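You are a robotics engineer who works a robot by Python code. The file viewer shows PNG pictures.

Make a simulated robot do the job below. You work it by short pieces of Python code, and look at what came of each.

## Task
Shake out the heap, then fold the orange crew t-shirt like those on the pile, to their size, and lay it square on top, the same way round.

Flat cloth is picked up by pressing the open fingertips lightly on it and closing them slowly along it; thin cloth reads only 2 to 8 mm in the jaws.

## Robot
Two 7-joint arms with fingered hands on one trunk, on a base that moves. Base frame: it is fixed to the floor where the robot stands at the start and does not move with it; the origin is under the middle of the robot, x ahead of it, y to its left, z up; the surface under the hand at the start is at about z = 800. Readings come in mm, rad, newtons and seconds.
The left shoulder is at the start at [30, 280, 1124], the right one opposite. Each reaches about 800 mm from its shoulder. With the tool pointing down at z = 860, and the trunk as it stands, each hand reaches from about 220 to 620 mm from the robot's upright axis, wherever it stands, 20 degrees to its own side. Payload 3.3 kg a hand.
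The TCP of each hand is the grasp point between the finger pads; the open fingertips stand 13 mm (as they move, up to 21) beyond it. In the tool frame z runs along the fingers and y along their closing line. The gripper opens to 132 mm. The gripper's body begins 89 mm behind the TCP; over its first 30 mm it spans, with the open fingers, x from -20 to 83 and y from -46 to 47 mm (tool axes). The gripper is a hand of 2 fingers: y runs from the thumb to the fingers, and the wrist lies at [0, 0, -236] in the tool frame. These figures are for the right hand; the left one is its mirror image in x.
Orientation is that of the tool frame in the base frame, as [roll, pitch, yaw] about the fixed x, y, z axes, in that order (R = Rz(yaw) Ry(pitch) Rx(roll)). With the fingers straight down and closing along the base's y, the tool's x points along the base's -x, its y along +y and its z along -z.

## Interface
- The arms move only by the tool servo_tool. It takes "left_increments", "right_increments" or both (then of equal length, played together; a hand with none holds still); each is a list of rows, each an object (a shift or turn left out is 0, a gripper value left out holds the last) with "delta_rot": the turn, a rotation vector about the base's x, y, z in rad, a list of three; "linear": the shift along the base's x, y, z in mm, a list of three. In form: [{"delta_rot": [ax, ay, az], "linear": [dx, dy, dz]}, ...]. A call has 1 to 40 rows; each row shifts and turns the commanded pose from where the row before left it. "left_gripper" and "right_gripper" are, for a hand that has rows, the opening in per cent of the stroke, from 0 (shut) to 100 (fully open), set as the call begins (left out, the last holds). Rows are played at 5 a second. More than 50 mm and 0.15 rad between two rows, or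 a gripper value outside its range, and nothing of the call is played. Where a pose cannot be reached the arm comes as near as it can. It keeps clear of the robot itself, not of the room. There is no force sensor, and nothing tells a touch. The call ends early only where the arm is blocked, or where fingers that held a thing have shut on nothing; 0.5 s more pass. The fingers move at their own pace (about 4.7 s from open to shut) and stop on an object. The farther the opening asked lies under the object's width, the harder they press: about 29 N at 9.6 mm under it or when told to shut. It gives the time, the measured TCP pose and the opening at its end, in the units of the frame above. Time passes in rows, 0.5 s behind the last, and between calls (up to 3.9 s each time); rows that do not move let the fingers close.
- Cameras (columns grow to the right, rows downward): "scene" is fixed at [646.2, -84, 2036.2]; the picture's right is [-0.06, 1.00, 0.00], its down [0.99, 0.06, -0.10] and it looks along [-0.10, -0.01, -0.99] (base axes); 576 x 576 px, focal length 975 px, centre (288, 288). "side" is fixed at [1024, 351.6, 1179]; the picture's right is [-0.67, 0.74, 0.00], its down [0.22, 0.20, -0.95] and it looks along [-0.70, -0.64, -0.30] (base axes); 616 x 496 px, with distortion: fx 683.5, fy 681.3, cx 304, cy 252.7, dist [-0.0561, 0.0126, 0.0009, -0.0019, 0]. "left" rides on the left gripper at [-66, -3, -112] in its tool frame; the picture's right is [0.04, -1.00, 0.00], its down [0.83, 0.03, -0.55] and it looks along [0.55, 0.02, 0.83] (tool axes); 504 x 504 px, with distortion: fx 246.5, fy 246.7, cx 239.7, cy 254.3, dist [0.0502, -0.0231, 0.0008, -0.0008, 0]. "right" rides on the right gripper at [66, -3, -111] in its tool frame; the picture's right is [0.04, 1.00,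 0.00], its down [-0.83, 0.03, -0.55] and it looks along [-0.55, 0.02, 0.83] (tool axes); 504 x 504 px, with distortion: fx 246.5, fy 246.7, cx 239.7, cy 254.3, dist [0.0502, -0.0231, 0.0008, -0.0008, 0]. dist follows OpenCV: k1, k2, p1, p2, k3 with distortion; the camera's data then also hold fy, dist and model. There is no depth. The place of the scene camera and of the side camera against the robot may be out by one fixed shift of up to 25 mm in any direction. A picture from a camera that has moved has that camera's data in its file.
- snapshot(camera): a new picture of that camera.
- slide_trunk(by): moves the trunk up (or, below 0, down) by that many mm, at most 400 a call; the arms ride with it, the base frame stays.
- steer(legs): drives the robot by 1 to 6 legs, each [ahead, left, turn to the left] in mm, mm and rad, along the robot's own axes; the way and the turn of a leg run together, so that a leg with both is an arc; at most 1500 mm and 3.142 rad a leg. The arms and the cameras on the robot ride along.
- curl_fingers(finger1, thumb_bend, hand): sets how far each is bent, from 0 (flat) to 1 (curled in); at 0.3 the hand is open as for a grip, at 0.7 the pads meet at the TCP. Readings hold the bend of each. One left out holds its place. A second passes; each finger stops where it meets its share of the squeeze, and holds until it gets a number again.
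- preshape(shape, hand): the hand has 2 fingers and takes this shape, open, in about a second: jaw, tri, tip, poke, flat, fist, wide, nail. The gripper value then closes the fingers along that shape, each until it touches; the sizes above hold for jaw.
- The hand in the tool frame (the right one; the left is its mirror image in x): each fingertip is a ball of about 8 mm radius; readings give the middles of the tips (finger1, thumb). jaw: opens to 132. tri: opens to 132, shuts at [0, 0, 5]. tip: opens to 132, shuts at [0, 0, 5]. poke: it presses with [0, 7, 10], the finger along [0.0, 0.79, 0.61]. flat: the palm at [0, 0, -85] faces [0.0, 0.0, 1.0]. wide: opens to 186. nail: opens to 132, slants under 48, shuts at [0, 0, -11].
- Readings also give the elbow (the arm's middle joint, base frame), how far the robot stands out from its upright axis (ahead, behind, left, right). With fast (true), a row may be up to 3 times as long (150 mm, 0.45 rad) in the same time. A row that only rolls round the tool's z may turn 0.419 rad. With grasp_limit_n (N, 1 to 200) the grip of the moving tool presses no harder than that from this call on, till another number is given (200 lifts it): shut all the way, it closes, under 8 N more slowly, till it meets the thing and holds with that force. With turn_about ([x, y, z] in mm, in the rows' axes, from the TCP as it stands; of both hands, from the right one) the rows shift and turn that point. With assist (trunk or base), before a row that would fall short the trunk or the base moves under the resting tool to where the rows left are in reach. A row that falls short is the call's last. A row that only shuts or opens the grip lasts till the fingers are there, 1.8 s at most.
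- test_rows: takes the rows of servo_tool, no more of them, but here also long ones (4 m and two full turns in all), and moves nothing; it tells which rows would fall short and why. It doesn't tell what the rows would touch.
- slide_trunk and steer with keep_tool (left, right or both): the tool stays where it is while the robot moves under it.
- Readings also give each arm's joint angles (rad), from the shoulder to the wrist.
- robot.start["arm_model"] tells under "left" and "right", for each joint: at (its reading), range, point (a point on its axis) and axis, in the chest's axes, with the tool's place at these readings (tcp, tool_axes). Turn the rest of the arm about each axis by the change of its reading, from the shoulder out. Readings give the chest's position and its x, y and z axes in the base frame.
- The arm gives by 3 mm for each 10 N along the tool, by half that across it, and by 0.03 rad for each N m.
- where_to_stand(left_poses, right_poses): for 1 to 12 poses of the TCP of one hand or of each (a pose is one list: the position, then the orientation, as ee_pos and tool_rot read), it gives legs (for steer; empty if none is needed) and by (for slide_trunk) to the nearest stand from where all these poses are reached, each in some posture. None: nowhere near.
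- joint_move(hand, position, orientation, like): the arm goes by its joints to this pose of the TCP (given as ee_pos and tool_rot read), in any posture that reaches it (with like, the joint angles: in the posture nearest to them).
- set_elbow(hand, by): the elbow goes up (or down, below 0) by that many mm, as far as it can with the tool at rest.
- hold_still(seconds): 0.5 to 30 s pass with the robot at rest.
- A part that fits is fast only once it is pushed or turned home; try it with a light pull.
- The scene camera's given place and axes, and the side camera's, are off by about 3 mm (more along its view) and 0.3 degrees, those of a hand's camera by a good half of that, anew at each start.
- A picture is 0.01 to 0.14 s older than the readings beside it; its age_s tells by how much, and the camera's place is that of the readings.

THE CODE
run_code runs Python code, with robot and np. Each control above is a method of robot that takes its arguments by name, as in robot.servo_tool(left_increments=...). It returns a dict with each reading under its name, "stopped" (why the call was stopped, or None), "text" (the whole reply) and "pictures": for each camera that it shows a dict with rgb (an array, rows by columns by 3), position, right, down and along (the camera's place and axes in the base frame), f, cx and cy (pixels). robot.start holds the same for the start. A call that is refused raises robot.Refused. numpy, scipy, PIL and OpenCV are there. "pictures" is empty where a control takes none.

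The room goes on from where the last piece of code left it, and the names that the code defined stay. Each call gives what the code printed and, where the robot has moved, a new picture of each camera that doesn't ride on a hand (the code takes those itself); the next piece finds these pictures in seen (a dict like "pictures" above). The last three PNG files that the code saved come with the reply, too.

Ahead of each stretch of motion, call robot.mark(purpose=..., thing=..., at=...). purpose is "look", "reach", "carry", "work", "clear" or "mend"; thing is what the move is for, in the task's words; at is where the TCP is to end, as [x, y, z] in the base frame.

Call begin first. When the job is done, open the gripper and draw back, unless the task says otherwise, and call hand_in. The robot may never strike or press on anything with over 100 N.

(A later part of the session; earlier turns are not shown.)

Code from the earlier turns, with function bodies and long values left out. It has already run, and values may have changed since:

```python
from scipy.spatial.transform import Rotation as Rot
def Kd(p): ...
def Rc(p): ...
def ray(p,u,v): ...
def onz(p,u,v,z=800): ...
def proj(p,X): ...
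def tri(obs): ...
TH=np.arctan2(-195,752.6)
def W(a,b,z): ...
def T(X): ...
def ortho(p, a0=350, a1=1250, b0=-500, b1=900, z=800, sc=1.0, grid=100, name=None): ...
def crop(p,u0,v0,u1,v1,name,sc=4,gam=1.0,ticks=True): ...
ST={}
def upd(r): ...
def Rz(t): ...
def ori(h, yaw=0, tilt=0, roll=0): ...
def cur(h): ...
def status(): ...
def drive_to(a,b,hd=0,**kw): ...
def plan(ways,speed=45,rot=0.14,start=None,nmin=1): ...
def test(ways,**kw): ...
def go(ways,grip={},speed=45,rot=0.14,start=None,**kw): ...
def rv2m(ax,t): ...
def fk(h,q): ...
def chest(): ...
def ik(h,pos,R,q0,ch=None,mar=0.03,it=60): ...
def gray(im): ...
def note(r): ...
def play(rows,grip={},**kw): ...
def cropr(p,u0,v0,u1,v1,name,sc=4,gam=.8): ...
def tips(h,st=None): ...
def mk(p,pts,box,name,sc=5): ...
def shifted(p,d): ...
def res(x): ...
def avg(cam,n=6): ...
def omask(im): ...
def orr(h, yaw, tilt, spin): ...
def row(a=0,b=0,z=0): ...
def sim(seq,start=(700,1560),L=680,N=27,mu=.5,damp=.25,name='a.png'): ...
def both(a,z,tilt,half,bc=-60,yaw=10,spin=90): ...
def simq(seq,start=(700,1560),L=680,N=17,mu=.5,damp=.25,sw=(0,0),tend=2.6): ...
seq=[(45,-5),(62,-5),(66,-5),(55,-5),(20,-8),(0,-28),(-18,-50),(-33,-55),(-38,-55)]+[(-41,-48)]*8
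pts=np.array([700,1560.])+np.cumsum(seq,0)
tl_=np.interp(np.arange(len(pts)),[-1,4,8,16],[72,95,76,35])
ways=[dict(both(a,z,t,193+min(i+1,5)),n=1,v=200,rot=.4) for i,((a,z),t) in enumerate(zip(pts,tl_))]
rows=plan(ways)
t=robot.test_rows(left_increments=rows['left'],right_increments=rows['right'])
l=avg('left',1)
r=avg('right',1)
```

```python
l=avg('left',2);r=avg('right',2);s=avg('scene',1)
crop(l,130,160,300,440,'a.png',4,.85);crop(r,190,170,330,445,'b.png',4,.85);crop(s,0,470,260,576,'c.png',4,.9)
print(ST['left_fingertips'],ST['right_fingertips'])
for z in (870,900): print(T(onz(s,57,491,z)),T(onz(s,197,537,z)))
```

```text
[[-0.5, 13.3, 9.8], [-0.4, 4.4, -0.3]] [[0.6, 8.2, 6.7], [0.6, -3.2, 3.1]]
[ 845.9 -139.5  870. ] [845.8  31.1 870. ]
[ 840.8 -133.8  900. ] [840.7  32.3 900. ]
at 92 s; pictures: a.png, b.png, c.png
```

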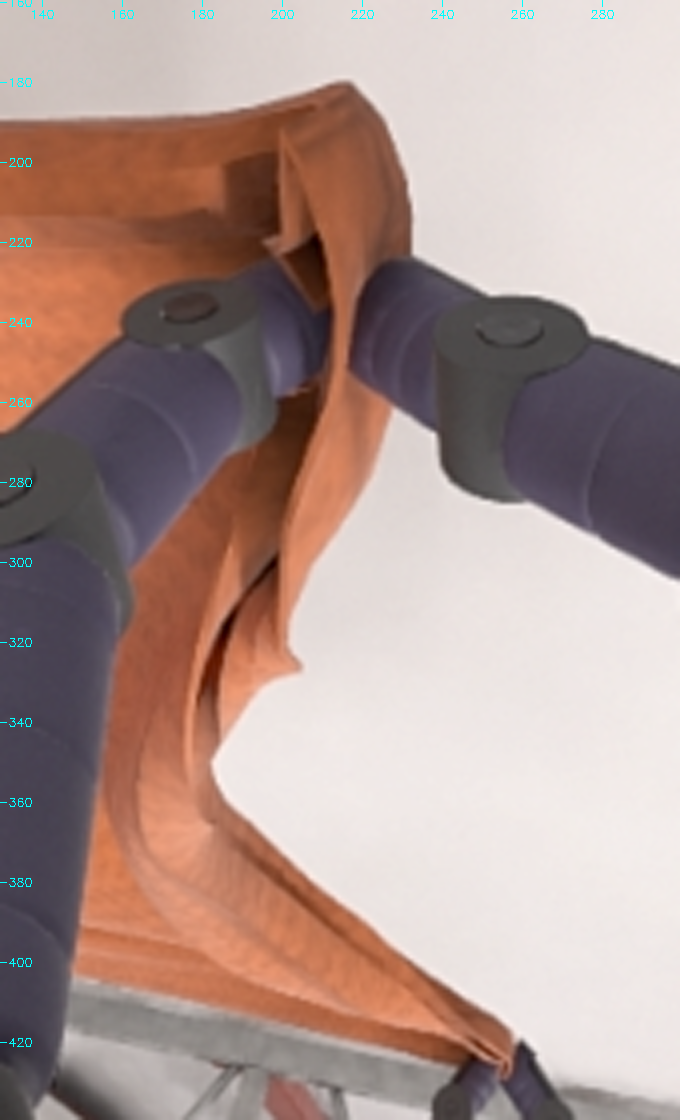

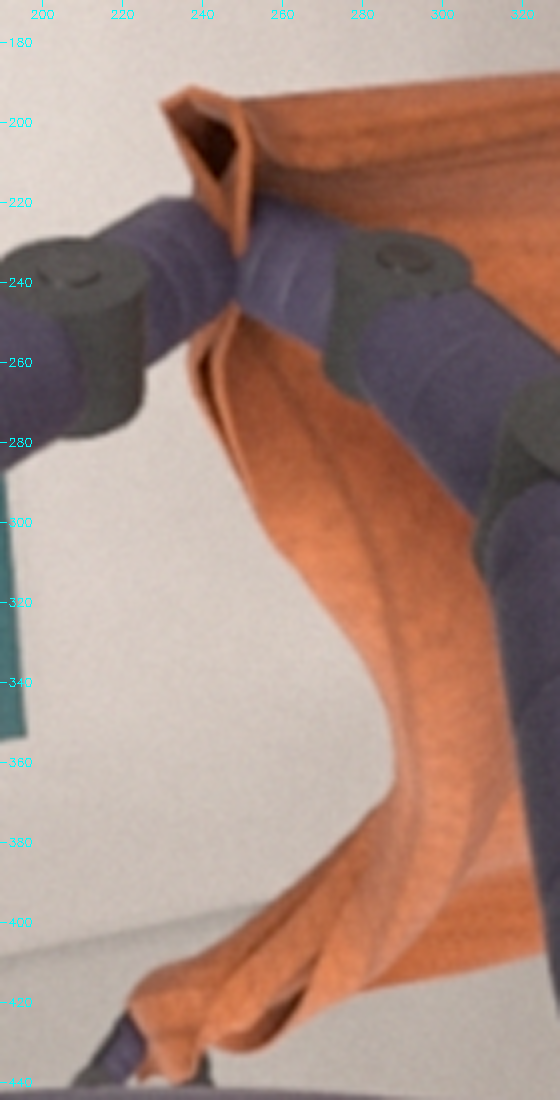

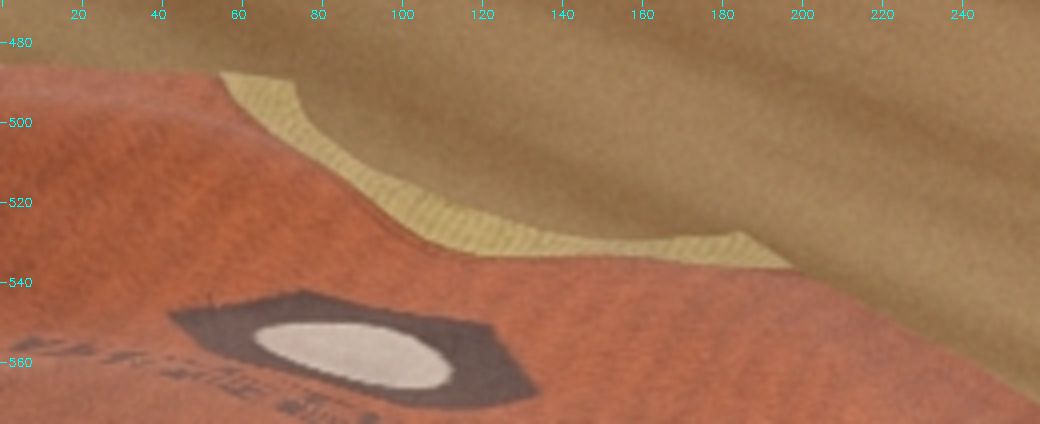

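```python
seq=[(38,-3),(44,-3),(44,-4),(34,-5),(0,-8),(0,-22),(-12,-42),(-22,-43),(-28,-40)]+[(-31,-37)]*6+[(-34,-35)]*5
print([simq(np.array(seq,float),start=(844,1552),L=690,sw=sw) for sw in [(0,0),(20,0),(-20,0),(0,20),(0,-20)]])
pts=np.array([844,1552.])+np.cumsum(seq,0);print(pts[4],pts[-1])
tl_=np.interp(np.arange(len(pts)),[-1,4,9,19],[78,94,76,38])
ways=[dict(both(a,z,t,194+min(2*(i+1),11)),n=1,v=200,rot=.4) for i,((a,z),t) in enumerate(zip(pts,tl_))]
rows=plan(ways);print(max(np.linalg.norm(x['linear']) for h in rows for x in rows[h]))
t=robot.test_rows(left_increments=rows['left'],right_increments=rows['right']);print(t['text'])
if 'short' not in t['text']:
    robot.mark(purpose='work',thing='t-shirt (lay it flat)',at=W(pts[-1][0],145,pts[-1][1]).tolist())
    play(rows);status()
    l=avg('left',2);r=avg('right',2);crop(l,0,0,504,504,'a.png',2,.8);crop(r,0,0,504,504,'b.png',2,.8)
```

```text
[(1.4, 1093, -377, 14), (1.4, 1106, -392, 16), (1.39, 1080, -365, 13), (1.4, 1091, -307, 14), (1.4, 1095, -446, 14)]
[1004. 1529.] [586. 985.]
48.82622246293486
left hand would fall short: row 19, 20 (row 19: joint 3, 4 at its end (1 is at the shoulder); short by 25.0 mm and 0.035 rad; the last pose is in reach with the trunk moved by 50.0 mm; with assist the robot looks for a place from which the rows are in reach)
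right hand would fall short: row 19, 20 (row 19: joint 3, 4 at its end (1 is at the shoulder); short by 35.0 mm and 0.052 rad; the last pose is in reach with the trunk moved by 50.0 mm; with assist the robot looks for a place from which the rows are in reach)
left fingertips at the last pose, as now bent (base frame): [[599.0, -4.0, 970.0], [600.0, -5.0, 983.0]]
right fingertips at the last pose, as now bent (base frame): [[498.0, -403.0, 975.0], [504.0, -404.0, 985.0]]
at 92 s; pictures: scene, side
```

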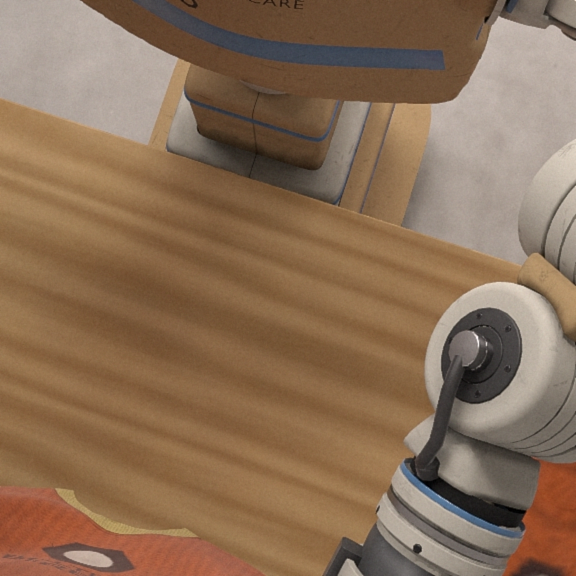

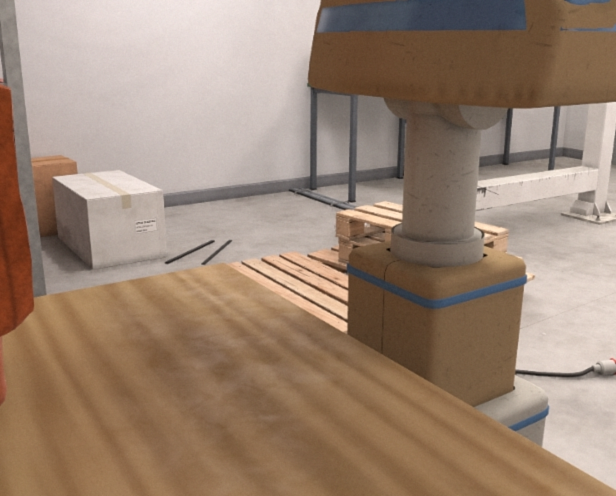

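```python
pts=pts[:17];print(pts[-1])
tl_=np.interp(np.arange(len(pts)),[-1,4,9,16],[78,94,72,42])
ways=[dict(both(a,z,t,194+min(2*(i+1),11)),n=1,v=200,rot=.4) for i,((a,z),t) in enumerate(zip(pts,tl_))]
rows=plan(ways)
t=robot.test_rows(left_increments=rows['left'],right_increments=rows['right']);print(t['text'])
if 'short' not in t['text']:
    robot.mark(purpose='work',thing='t-shirt (lay it flat)',at=W(pts[-1][0],145,pts[-1][1]).tolist())
    play(rows);status()
    l=avg('left',2);r=avg('right',2);crop(l,0,0,504,504,'a.png',2,.8);crop(r,0,0,504,504,'b.png',2,.8)
```

```text
[ 688. 1090.]
every row is in reach
left fingertips at the last pose, as now bent (base frame): [[699.0, -30.0, 1075.0], [699.0, -30.0, 1088.0]]
right fingertips at the last pose, as now bent (base frame): [[598.0, -429.0, 1080.0], [603.0, -429.0, 1090.0]]
>> left joints allow a turn about the tool's z of: [2.967, -2.967] | right joints allow a turn about the tool's z of: [2.967, -2.967]
left T [ 687.7  145.6 1089.8] dir [0.66, -0.12, -0.74] close [-0.73, 0.13, -0.67] w 0.0 q [2.0, 0.58, -2.06, 2.4, -1.15, -0.67, -0.0] elbow [ 521.8  358.3 1417. ]
right T [ 687.  -265.4 1089.7] dir [0.66, 0.12, -0.74] close [-0.73, -0.13, -0.67] w 0.0 q [1.96, 0.58, -2.01, 2.41, -1.21, -0.68, 0.03] elbow [ 527.  -479.1 1409. ]
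base [260.8 -57.6   0. ] 0.1 chest [ 267.1  -61.1 1322.9] trunk [-605.0, 156.0] t 95.9 stopped None
at 97 s; pictures: scene, side, a.png, b.png
```

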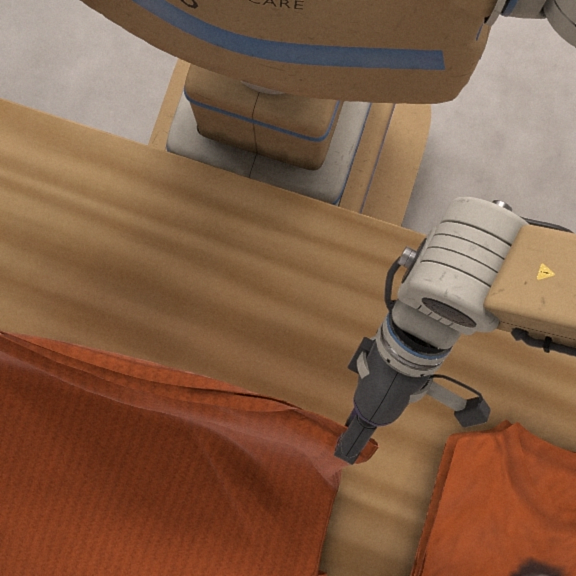

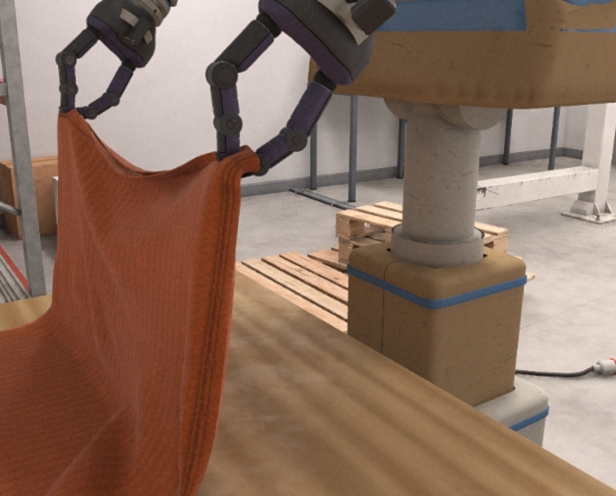

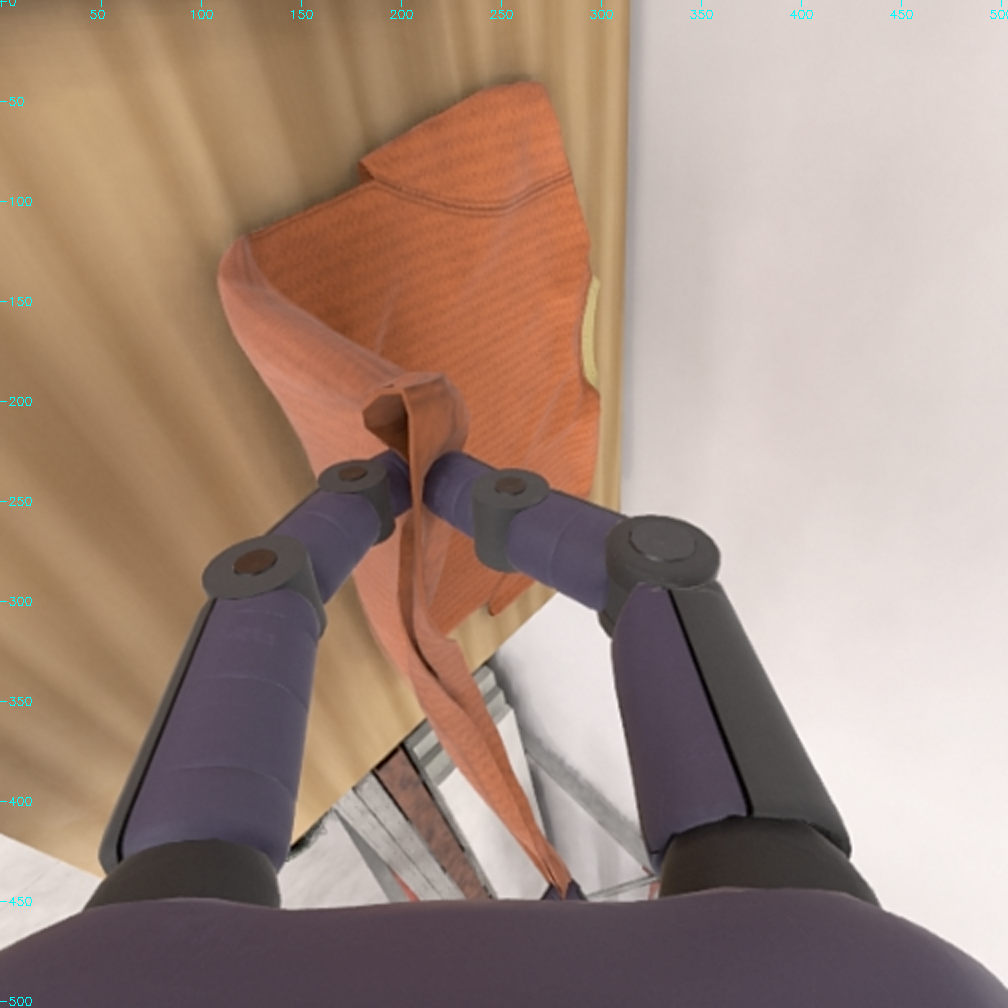

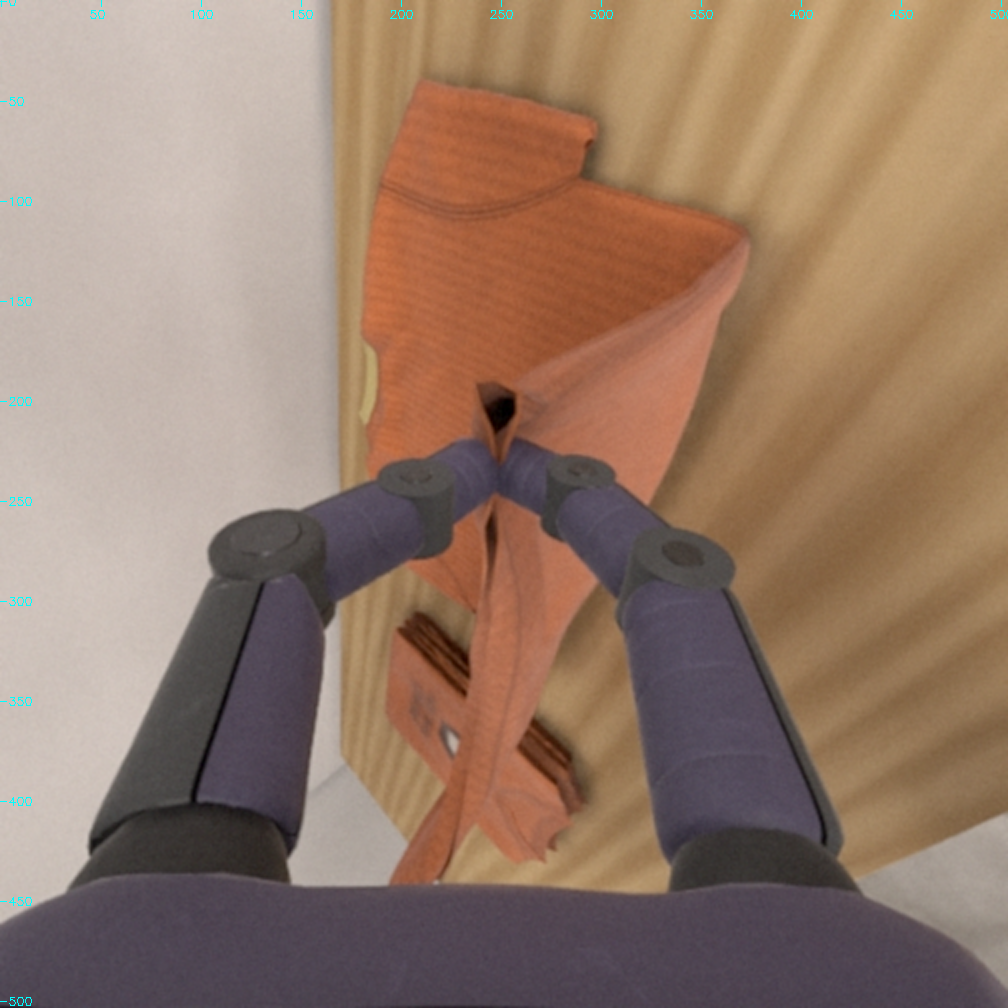

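```python
ortho(l,600,1200,-450,350,z=803,sc=1.5,grid=50,name='a.png');ortho(r,600,1200,-450,350,z=803,sc=1.5,grid=50,name='b.png');
```

```text
at 97 s; pictures: a.png, b.png
```

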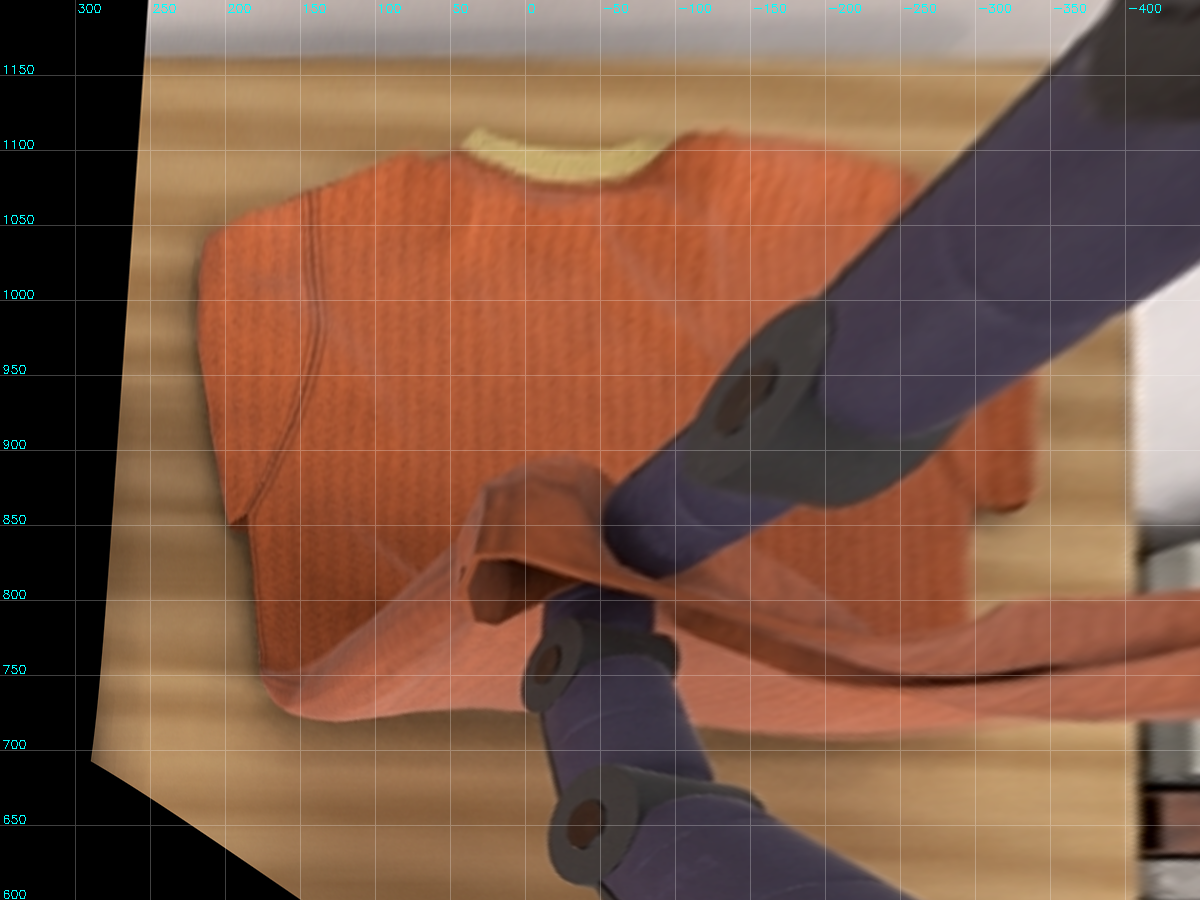

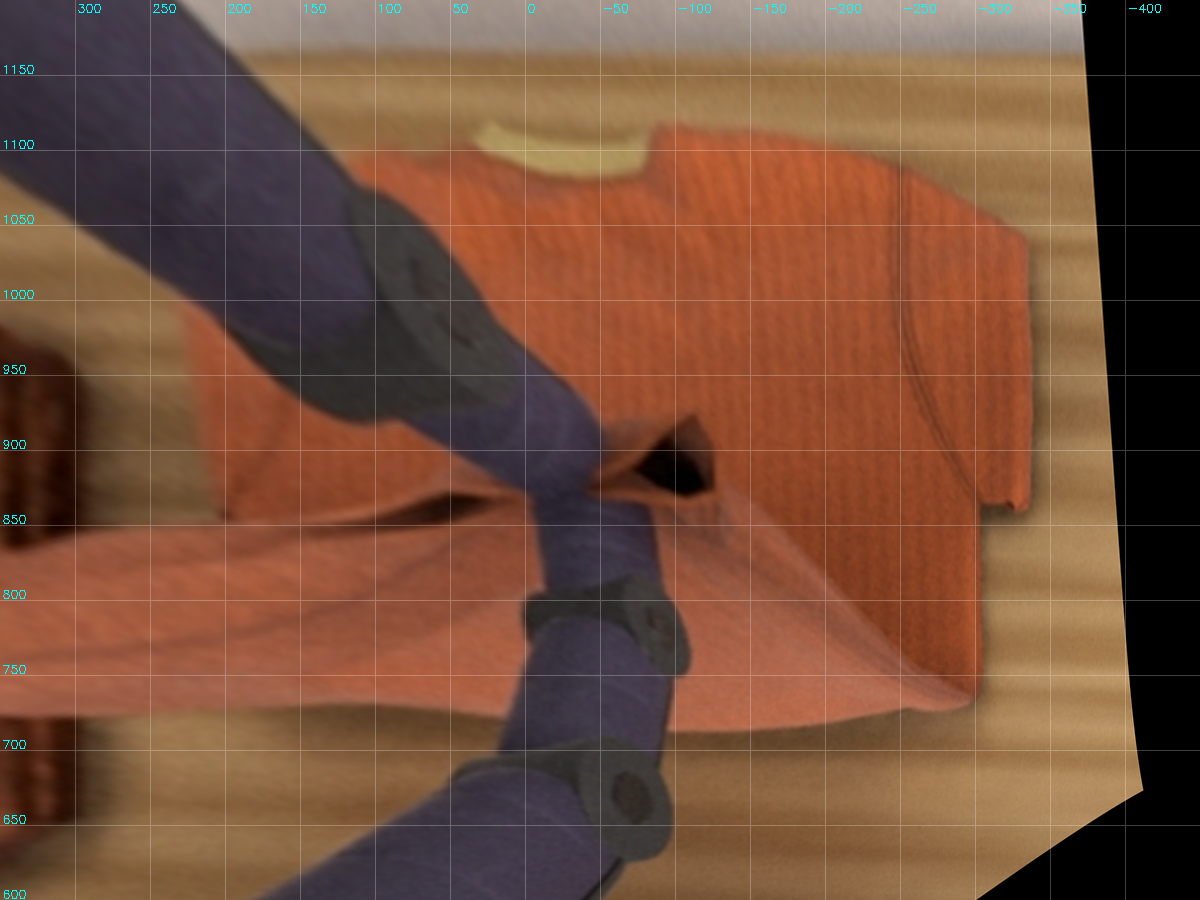

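```python
def rest(da,tf): return [both(610+da,1000,42,209),both(520+da,900,(42+tf)/2,214),both(455+da,840,tf,218),both(428+da,824,tf,219)]
for da in (120,150,180):
  for tf in (30,40):
    print(da,tf);test([both(688+da,1090,42,205)]+rest(da,tf),speed=45,rot=.14)
```

```text
120 30
every row is in reach
left fingertips at the last pose, as now bent (base frame): [[563.0, 19.0, 808.0], [565.0, 18.0, 822.0]]
right fingertips at the last pose, as now bent (base frame): [[457.0, -407.0, 815.0], [464.0, -408.0, 823.0]]
120 40
every row is in reach
left fingertips at the last pose, as now bent (base frame): [[566.0, 18.0, 807.0], [565.0, 18.0, 822.0]]
right fingertips at the last pose, as now bent (base frame): [[459.0, -407.0, 814.0], [464.0, -408.0, 824.0]]
150 30
every row is in reach
left fingertips at the last pose, as now bent (base frame): [[592.0, 12.0, 809.0], [594.0, 11.0, 823.0]]
right fingertips at the last pose, as now bent (base frame): [[486.0, -415.0, 815.0], [493.0, -415.0, 823.0]]
150 40
every row is in reach
left fingertips at the last pose, as now bent (base frame): [[594.0, 11.0, 807.0], [594.0, 11.0, 822.0]]
right fingertips at the last pose, as now bent (base frame): [[488.0, -415.0, 814.0], [493.0, -415.0, 824.0]]
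180 30
every row is in reach
left fingertips at the last pose, as now bent (base frame): [[621.0, 4.0, 808.0], [623.0, 3.0, 822.0]]
right fingertips at the last pose, as now bent (base frame): [[515.0, -422.0, 815.0], [522.0, -423.0, 823.0]]
180 40
every row is in reach
left fingertips at the last pose, as now bent (base frame): [[624.0, 3.0, 807.0], [624.0, 3.0, 821.0]]
right fingertips at the last pose, as now bent (base frame): [[517.0, -422.0, 814.0], [522.0, -423.0, 824.0]]
at 97 s; pictures: scene, side
```

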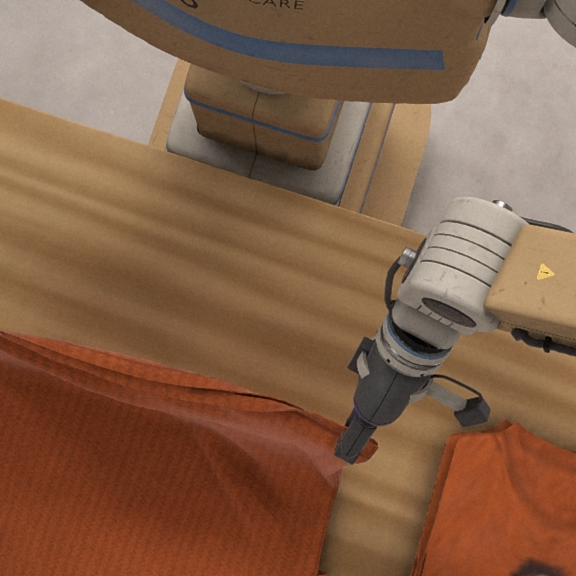

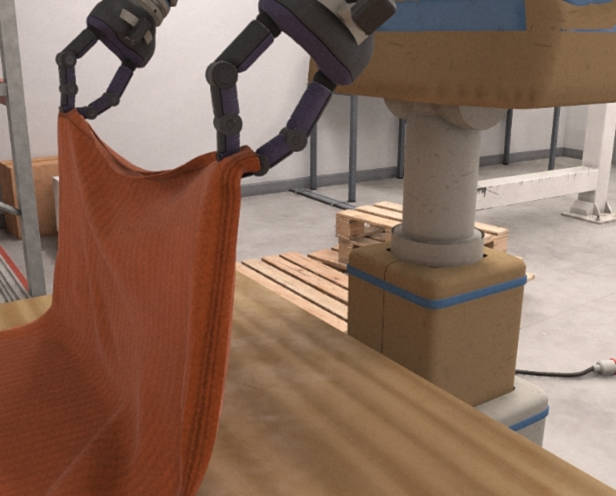

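```python
robot.mark(purpose='work',thing='t-shirt (lay it flat)',at=W(428,141,824).tolist())
note(drive_to(140,-60,keep_tool='both'));status()
ways=[both(600,1000,42,208,-64),both(505,900,40,210,-67),both(445,842,38,210,-69),both(422,826,38,210,-69)]
t=test(ways,speed=40,rot=.14)
if 'short' not in t['text']:
    go(ways,speed=38);status()
    l=avg('left',2);r=avg('right',2);s=avg('scene',2);crop(l,0,0,504,504,'a.png',2,.8);crop(r,0,0,504,504,'b.png',2,.8);ortho(s,350,950,-450,400,z=803,sc=1.4,grid=50,name='c.png')
```

```text
left T [ 686.5  144.8 1089.5] dir [0.66, -0.12, -0.74] close [-0.73, 0.13, -0.67] w 0.0 q [1.88, 0.59, -2.01, 1.85, -0.86, -0.47, -0.58] elbow [ 407.1  358.6 1391. ]
right T [ 686.2 -264.9 1089.5] dir [0.66, 0.12, -0.74] close [-0.73, -0.13, -0.67] w 0.0 q [1.84, 0.58, -1.95, 1.85, -0.92, -0.49, -0.57] elbow [ 412.1 -482.1 1383. ]
base [142.3 -63.3   0. ] 0.2 chest [ 145.9  -63.5 1324.4] trunk [-606.0, 155.0] t 100.6 stopped None
every row is in reach
left fingertips at the last pose, as now bent (base frame): [[438.0, 34.0, 810.0], [438.0, 33.0, 824.0]]
right fingertips at the last pose, as now bent (base frame): [[336.0, -376.0, 816.0], [341.0, -376.0, 826.0]]
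>> left joints allow a turn about the tool's z of: [0.873, -6.283] | right joints allow a turn about the tool's z of: [6.283, -0.873]
left T [420.8 140.7 826.2] dir [0.6, -0.11, -0.79] close [-0.78, 0.14, -0.61] w 0.0 q [0.88, 0.53, -2.56, 2.0, 1.22, -1.18, -2.08] elbow [ 344.3  349.5 1142. ]
right T [ 420.9 -279.4  826.4] dir [0.61, 0.11, -0.79] close [-0.78, -0.14, -0.62] w 0.0 q [0.84, 0.6, -2.5, 2.01, 1.21, -1.12, -2.12] elbow [ 332.4 -493.4 1142. ]
base [142.5 -63.3   0. ] 0.3 chest [ 142.5  -63.8 1324.8] trunk [-606.0, 155.0] t 103.7 stopped None
at 105 s; pictures: scene, side, a.png, b.png, c.png
```

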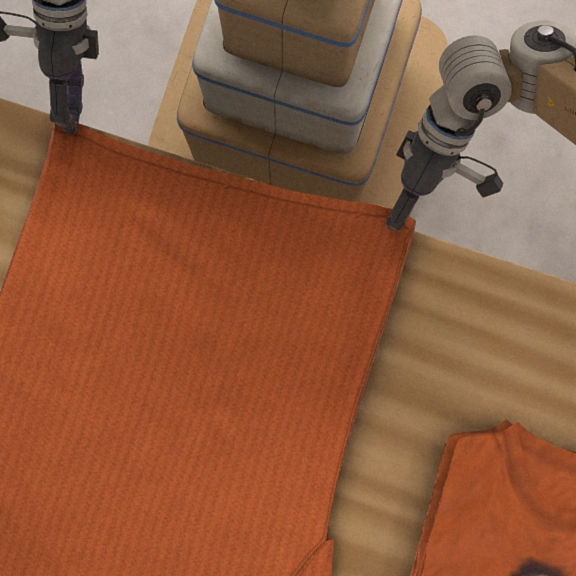

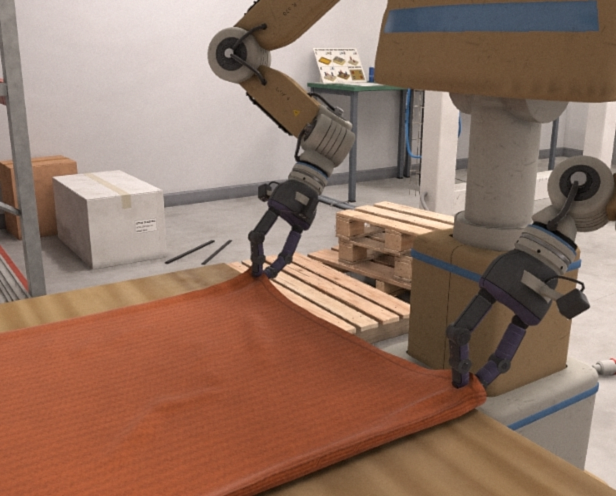

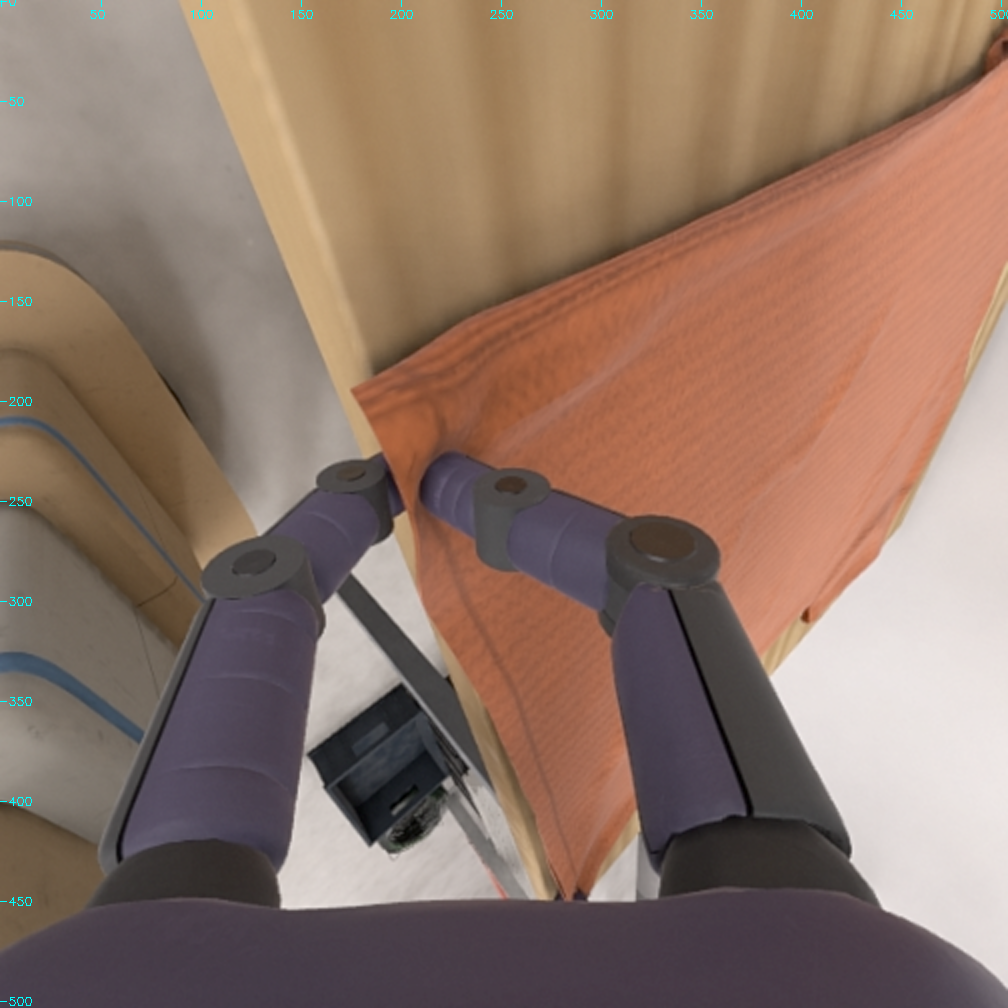

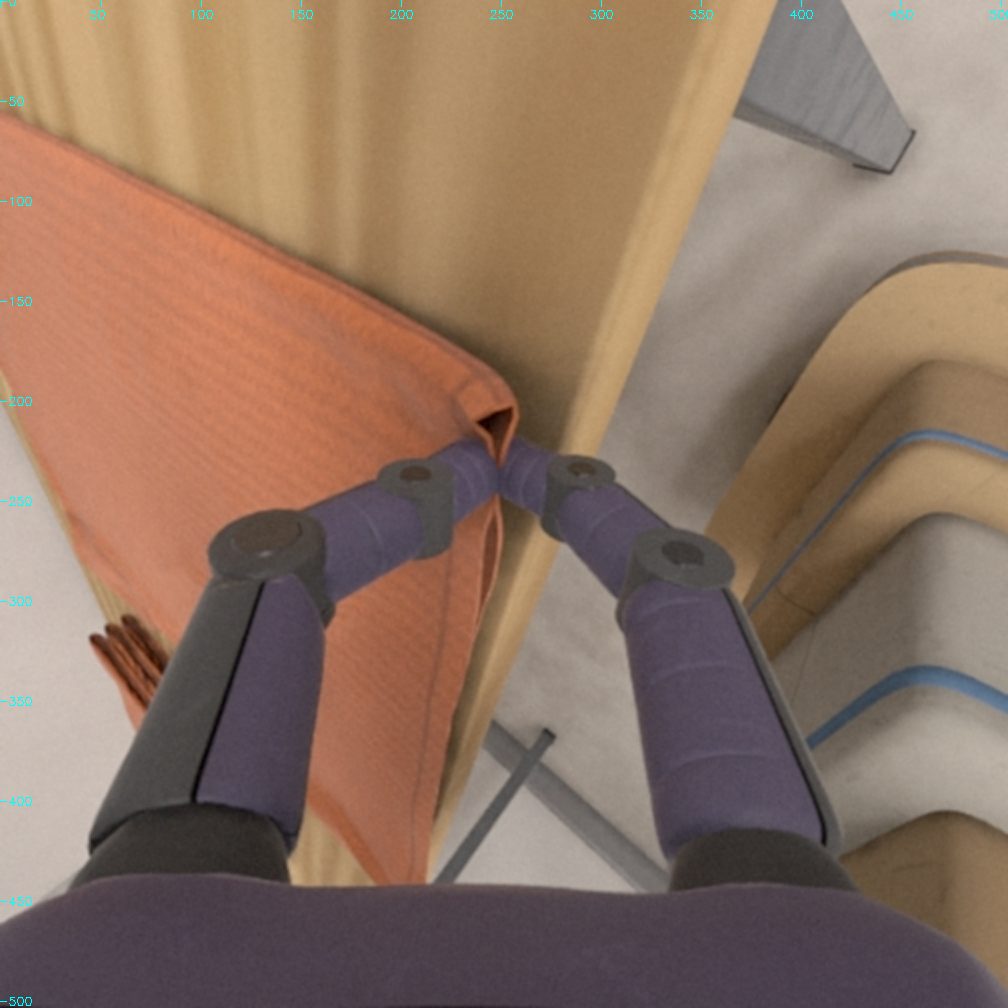

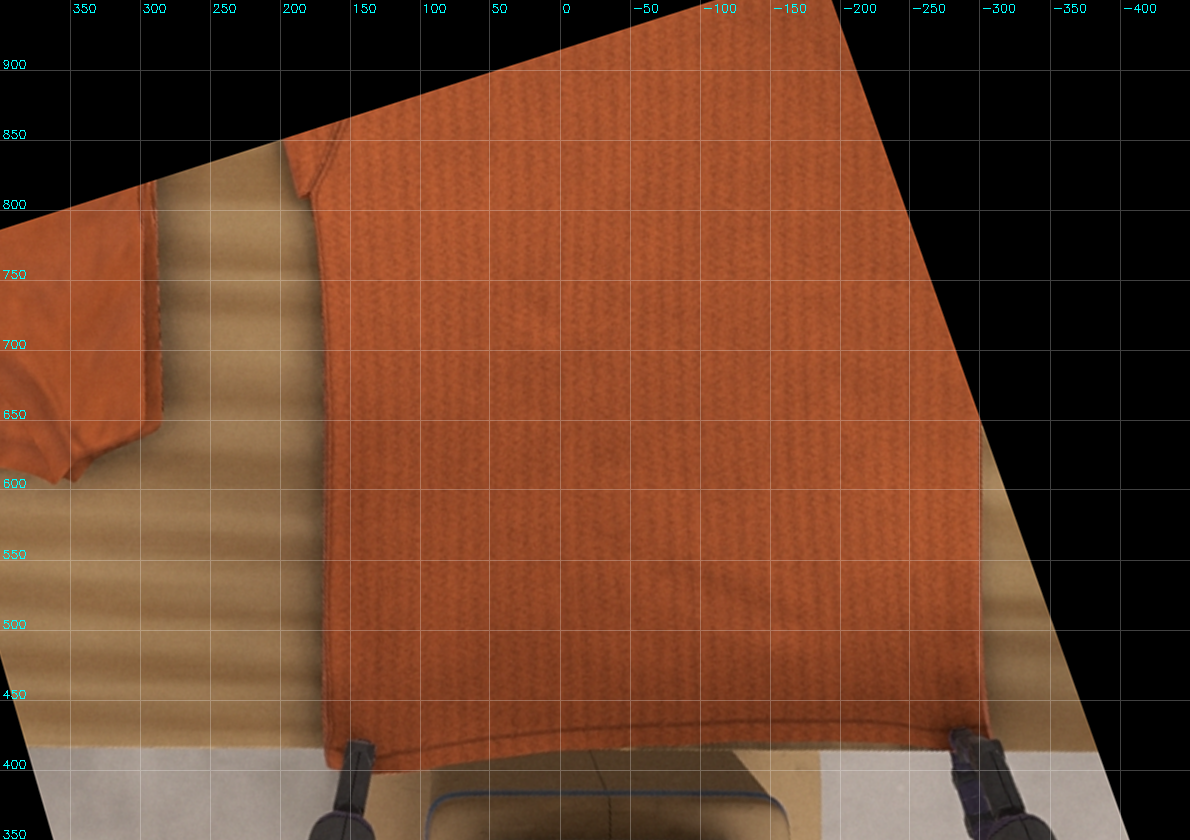

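```python
print('right sleeve corner',T(onz(l,403,310,803)),'left',T(onz(l,494,30,810)))
def chest_at(a,b,hd,dz):
    # dz: trunk relative to start (0 -> z=1124)
    Rb=Rz(TH+np.radians(hd));pit=0.053-0.0001*dz
    return W(a,b,1124+dz)+Rb@np.array([14-0.05*dz,0,0]),Rb@Rot.from_rotvec([0,pit,0]).as_matrix()
print(ST['chest axes'],chest_at(142.5,-63.3,.3,200))
def armpts(h,q,ch):
    p,R,pts,axs=fk(h,q);P_=np.vstack([np.linspace(pts[2],pts[3],4)[1:],np.linspace(pts[3],pts[4],5)[1:],pts[5],pts[6],np.linspace(pts[6],p,4)[1:3]])
    return P_
def chest_clear(Pc):
    lo=np.array([-130,-205,-215]);hi=np.array([120,205,90]);d=np.maximum(np.maximum(lo-Pc,Pc-hi),0);return np.linalg.norm(d,axis=1)[2:].min()
SEEDS={'left':[[2.2,0.0,-2.1,1.6,-1,.4,1.5],[1,0.6,-1.5,1.2,0,1,0],[1.4,.4,-1.9,1.0,0.5,-.5,-1],[.8,.2,-1,1.2,0.5,1,1.5],[1.8,.2,-2.,.5,-.5,.2,-1.5]]}
SEEDS['right']=SEEDS['left']
def solve(h,pT,R,ch,seeds=None):
    best=None
    for q0 in (seeds if seeds is not None else SEEDS[h]):
        q,e=ik(h,W(*pT),R,q0,ch,it=40)
        if e<5e-3:
            cl=chest_clear(armpts(h,q,ch))
            if best is None or cl>best[1]: best=(q,cl)
            if cl>65: break
    return best
import time,itertools;t0=time.time()
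for a0,b0,hd,dz in itertools.product([260],[-60,20,100],[0,-15,-30],[0,80]):
    ch=chest_at(a0,b0,hd,dz);out=[]
    for af in (960,930,900,870):
        if solve('left',(af,195,805),ori('left',0,45),ch) and solve('left',(af,-50,825),ori('left',-20,55),ch): break
    else: af=None
    for an in (450,490,530,570,610):
        ok=None
        for tl in (0,-20,20):
            s1=solve('right',(an,160,805),ori('right',0,tl),ch)
            if s1 and s1[1]>55: ok=tl;break
        if ok is not None and (lambda x:x and x[1]>55)(solve('right',(an,-15,820),ori('right',0,min(ok,0)),ch)): break
    else: an=None
    print(a0,b0,hd,dz,'far',af,'near',an,ok,round(time.time()-t0))
```

```text
right sleeve corner [ 844.5 -341.   803. ] left [774.4 185.1 810. ]
[[0.9684, -0.2495, -0.0062], [0.2495, 0.9684, 0.0002], [0.0059, -0.0017, 1.0]] (array([ 125.9,  -98. , 1324. ]), array([[ 1. ,  0.2,  0. ],
       [-0.2,  1. , -0. ],
       [-0. ,  0. ,  1. ]]))
260 -60 0 0 far 960 near None None 1
260 -60 0 80 far 930 near None None 1
260 -60 -15 0 far 960 near None None 2
260 -60 -15 80 far 960 near None None 3
260 -60 -30 0 far 960 near None None 4
260 -60 -30 80 far 960 near None None 4
260 20 0 0 far 900 near None None 5
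260 20 0 80 far 870 near None None 6
260 20 -15 0 far 960 near None None 7
260 20 -15 80 far 960 near None None 7
260 20 -30 0 far 960 near None None 8
260 20 -30 80 far 960 near None None 9
260 100 0 0 far None near None None 9
260 100 0 80 far None near None None 10
260 100 -15 0 far 930 near None None 11
260 100 -15 80 far 900 near None None 12
260 100 -30 0 far 960 near None None 13
260 100 -30 80 far 960 near None None 13
at 105 s; pictures: none, as the robot has not moved
```

```python
ways=[{'left':((402,141,818),None),'right':((381,-279,816),None),'v':14}]
out=[{'left':(None,None),'right':(None,None),'n':3},{'left':((372,150,835),None),'right':((355,-288,835),None),'v':15},{'left':((400,190,950),orr('left',-5,25,70)),'right':((400,-320,950),orr('right',5,25,70))}]
t=test(ways+out,speed=40,rot=.14)
if 'short' not in t['text']:
    robot.mark(purpose='work',thing='t-shirt (lay it flat)',at=W(402,141,818).tolist())
    go(ways)
    robot.mark(purpose='clear',thing='t-shirt',at=W(400,190,950).tolist())
    go(out,grip={'left':32,'right':32},speed=40);status()
    s=avg('scene',2);ortho(s,350,950,-450,400,z=803,sc=1.4,grid=50,name='c.png')
```

```text
left hand would fall short: row 11, 12, 13 (row 11: joint 5, 7 at its end (1 is at the shoulder); short by 22.0 mm and 0.087 rad; the last pose is in reach with the trunk moved by 50.0 mm; with assist the robot looks for a place from which the rows are in reach)
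right hand would fall short: row 11, 12, 13 (row 11: joint 5, 7 at its end (1 is at the shoulder); short by 22.0 mm and 0.087 rad; the last pose is in reach with the trunk moved by 50.0 mm; with assist the robot looks for a place from which the rows are in reach)
left fingertips at the last pose, as now bent (base frame): [[426.0, 82.0, 936.0], [430.0, 84.0, 949.0]]
right fingertips at the last pose, as now bent (base frame): [[304.0, -406.0, 941.0], [310.0, -411.0, 948.0]]
at 105 s; pictures: scene, side
```

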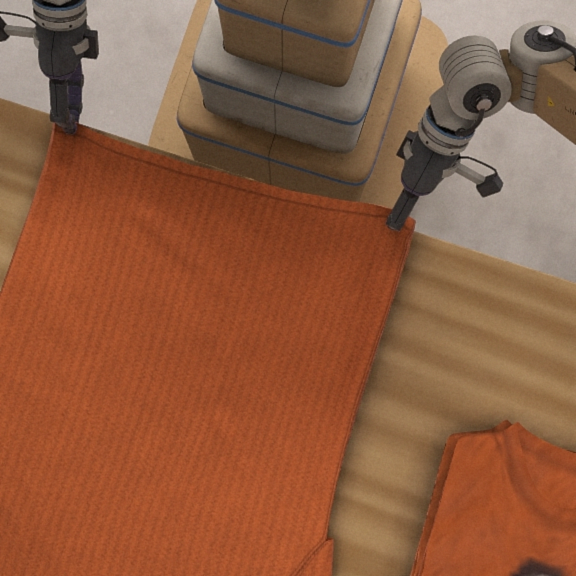

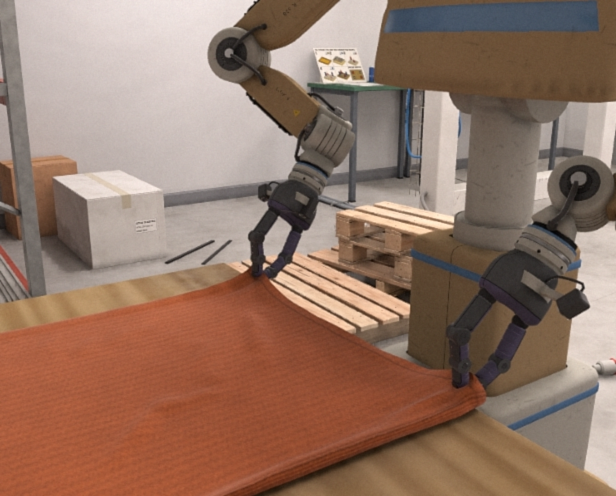

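```python
def two(al,bl,zl,Rl,ar=None,br=None,zr=None,Rr=None,bc=-66):
    return {'left':((al,bl,zl),orr('left',*Rl)),'right':((al if ar is None else ar,2*bc-bl if br is None else br,zl if zr is None else zr),orr('right',*((-Rl[0],Rl[1],Rl[2]) if Rr is None else Rr)))}
rel=[{'left':(None,None),'right':(None,None),'n':3},{'left':((374,150,828),None),'right':((356,-288,828),None),'v':15}]
for o in ([two(390,160,885,(-10,38,90)),two(560,190,980,(-5,38,60)),two(700,200,1030,(0,35,0))],
          [two(390,160,885,(-10,38,90)),two(600,190,1020,(-5,42,90)),two(720,200,1050,(0,35,0))],
          [two(400,175,880,(-10,30,90)),two(560,200,960,(-5,25,70)),two(700,200,1030,(0,30,0))]):
    test(ways+rel+o,speed=45,rot=.14)
```

```text
left hand would fall short: row 11 (row 11: joint 5, 7 at its end (1 is at the shoulder); short by 9.0 mm and 0.0 rad; another posture of the arm reaches the last pose; with assist the robot looks for a place from which the rows are in reach)
right hand would fall short: row 14 (row 14: the arm can't take that pose from this posture; short by 26.0 mm and 0.07 rad; another posture of the arm reaches the last pose; with assist the robot looks for a place from which the rows are in reach)
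left fingertips at the last pose, as now bent (base frame): [[730.0, 2.0, 1022.0], [726.0, 13.0, 1031.0]]
right fingertips at the last pose, as now bent (base frame): [[600.0, -490.0, 1024.0], [596.0, -499.0, 1027.0]]
left hand would fall short: row 11 (row 11: joint 5, 7 at its end (1 is at the shoulder); short by 9.0 mm and 0.0 rad; another posture of the arm reaches the last pose; with assist the robot looks for a place from which the rows are in reach)
right hand would fall short: row 14, 15, 16, 17 (row 14: the arm can't take that pose from this posture; short by 29.0 mm and 0.017 rad; another posture of the arm reaches the last pose; with assist the robot looks for a place from which the rows are in reach)
left fingertips at the last pose, as now bent (base frame): [[749.0, -2.0, 1042.0], [745.0, 8.0, 1051.0]]
right fingertips at the last pose, as now bent (base frame): [[620.0, -495.0, 1045.0], [615.0, -504.0, 1048.0]]
left hand would fall short: row 12, 14 (row 12: the arm can't take that pose from this posture; short by 32.0 mm and 0.07 rad; another posture of the arm reaches the last pose; with assist the robot looks for a place from which the rows are in reach)
right hand would fall short: row 12, 13, 14 (row 12: the arm can't take that pose from this posture; short by 32.0 mm and 0.07 rad; another posture of the arm reaches the last pose; with assist the robot looks for a place from which the rows are in reach)
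left fingertips at the last pose, as now bent (base frame): [[730.0, 3.0, 1022.0], [727.0, 13.0, 1031.0]]
right fingertips at the last pose, as now bent (base frame): [[600.0, -490.0, 1024.0], [596.0, -499.0, 1028.0]]
at 105 s; pictures: scene, side
```

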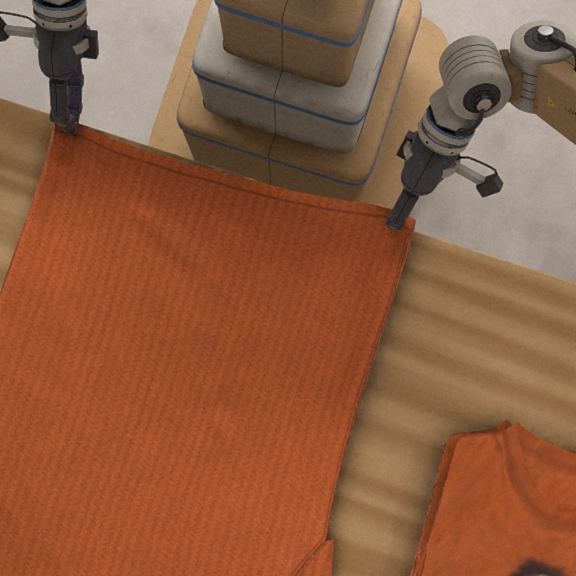

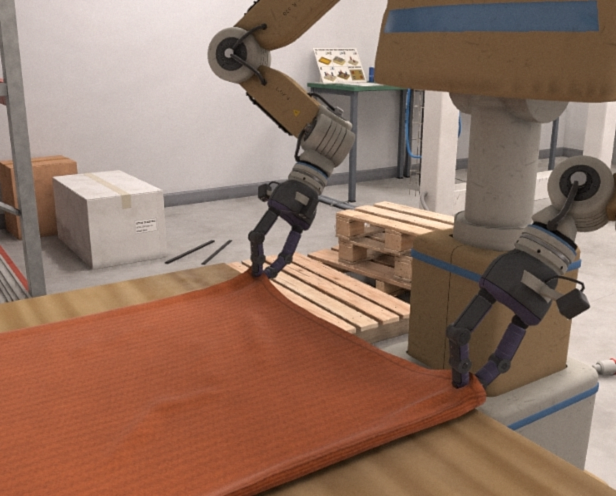

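```python
def ok(ways,**kw):
    rows=plan(ways,speed=kw.get('speed',45),rot=kw.get('rot',.14))
    t=robot.test_rows(**{h+'_increments':v for h,v in rows.items()})['text']
    return 'short' not in t and 'every row' in t, ' | '.join(x[:170] for x in t.split('\n') if 'fingertips' not in x)
for o in ([two(385,160,860,(-10,20,90)),two(540,190,900,(-5,12,70)),two(680,200,1000,(0,25,0))],
          [two(385,160,855,(-10,25,90)),two(560,190,870,(-5,25,70)),two(680,200,1000,(0,25,0))],
          [two(385,160,860,(-10,10,90)),two(520,190,930,(-5,0,70)),two(680,200,1000,(0,25,0))],
          [two(385,160,860,(-10,25,70)),two(520,190,890,(-5,15,40)),two(680,200,1000,(0,25,0))]):
    print(ok(ways+rel+o))
```

```text
(True, 'every row is in reach')
(True, 'every row is in reach')
(False, 'left hand would fall short: row 16, 17 (row 16: joint 6 at its end (1 is at the shoulder); short by 15.0 mm and 0.052 rad; another posture of the arm reaches the last pos | right hand would fall short: row 16, 17 (row 16: joint 6 at its end (1 is at the shoulder); short by 17.0 mm and 0.052 rad; another posture of the arm reaches the last po')
(True, 'every row is in reach')
at 105 s; pictures: scene, side
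```

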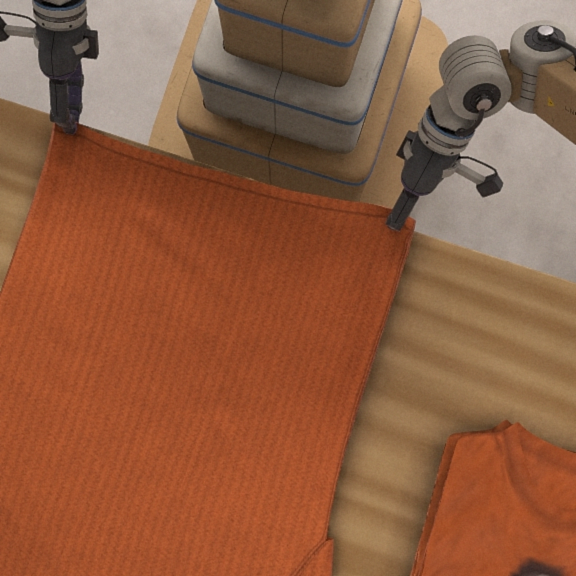

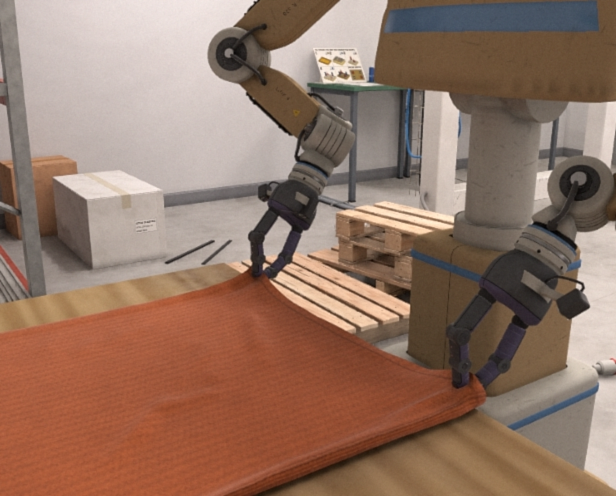

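```python
robot.mark(purpose='work',thing='t-shirt (lay it flat)',at=W(402,141,818).tolist())
go(ways)
robot.mark(purpose='clear',thing='t-shirt',at=W(385,160,865).tolist())
go(rel+[two(385,160,865,(-10,20,90))],grip={'left':35,'right':35},speed=40);status()
s=avg('scene',2);ortho(s,350,950,-450,400,z=803,sc=1.4,grid=50,name='c.png')
l=avg('left',2);r=avg('right',2);crop(l,0,0,504,504,'a.png',1.5,.8);crop(r,0,0,504,504,'b.png',1.5,.8);
```

```text
>> left joints allow a turn about the tool's z of: [0.698, -5.76] | right joints allow a turn about the tool's z of: [5.76, -0.524]
>> left joints allow a turn about the tool's z of: [0.175, -6.283] | right joints allow a turn about the tool's z of: [6.283, -0.175]
left T [383.6 159.9 865.3] dir [0.34, -0.06, -0.94] close [-0.92, 0.16, -0.35] w 47.3 q [-0.42, 0.35, -0.43, 2.31, 0.12, -1.44, -2.89] elbow [  68.7  305.  1061. ]
right T [ 383.7 -291.8  865. ] dir [0.34, 0.06, -0.94] close [-0.93, -0.16, -0.34] w 46.5 q [-0.47, 0.26, -0.33, 2.31, 0.09, -1.44, -2.98] elbow [  55.7 -410.2 1060. ]
base [142.4 -63.3   0. ] 0.3 chest [ 140.8  -63.3 1324.1] trunk [-606.0, 155.0] t 112.2 stopped None
at 112 s; pictures: scene, side, c.png, a.png, b.png
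```

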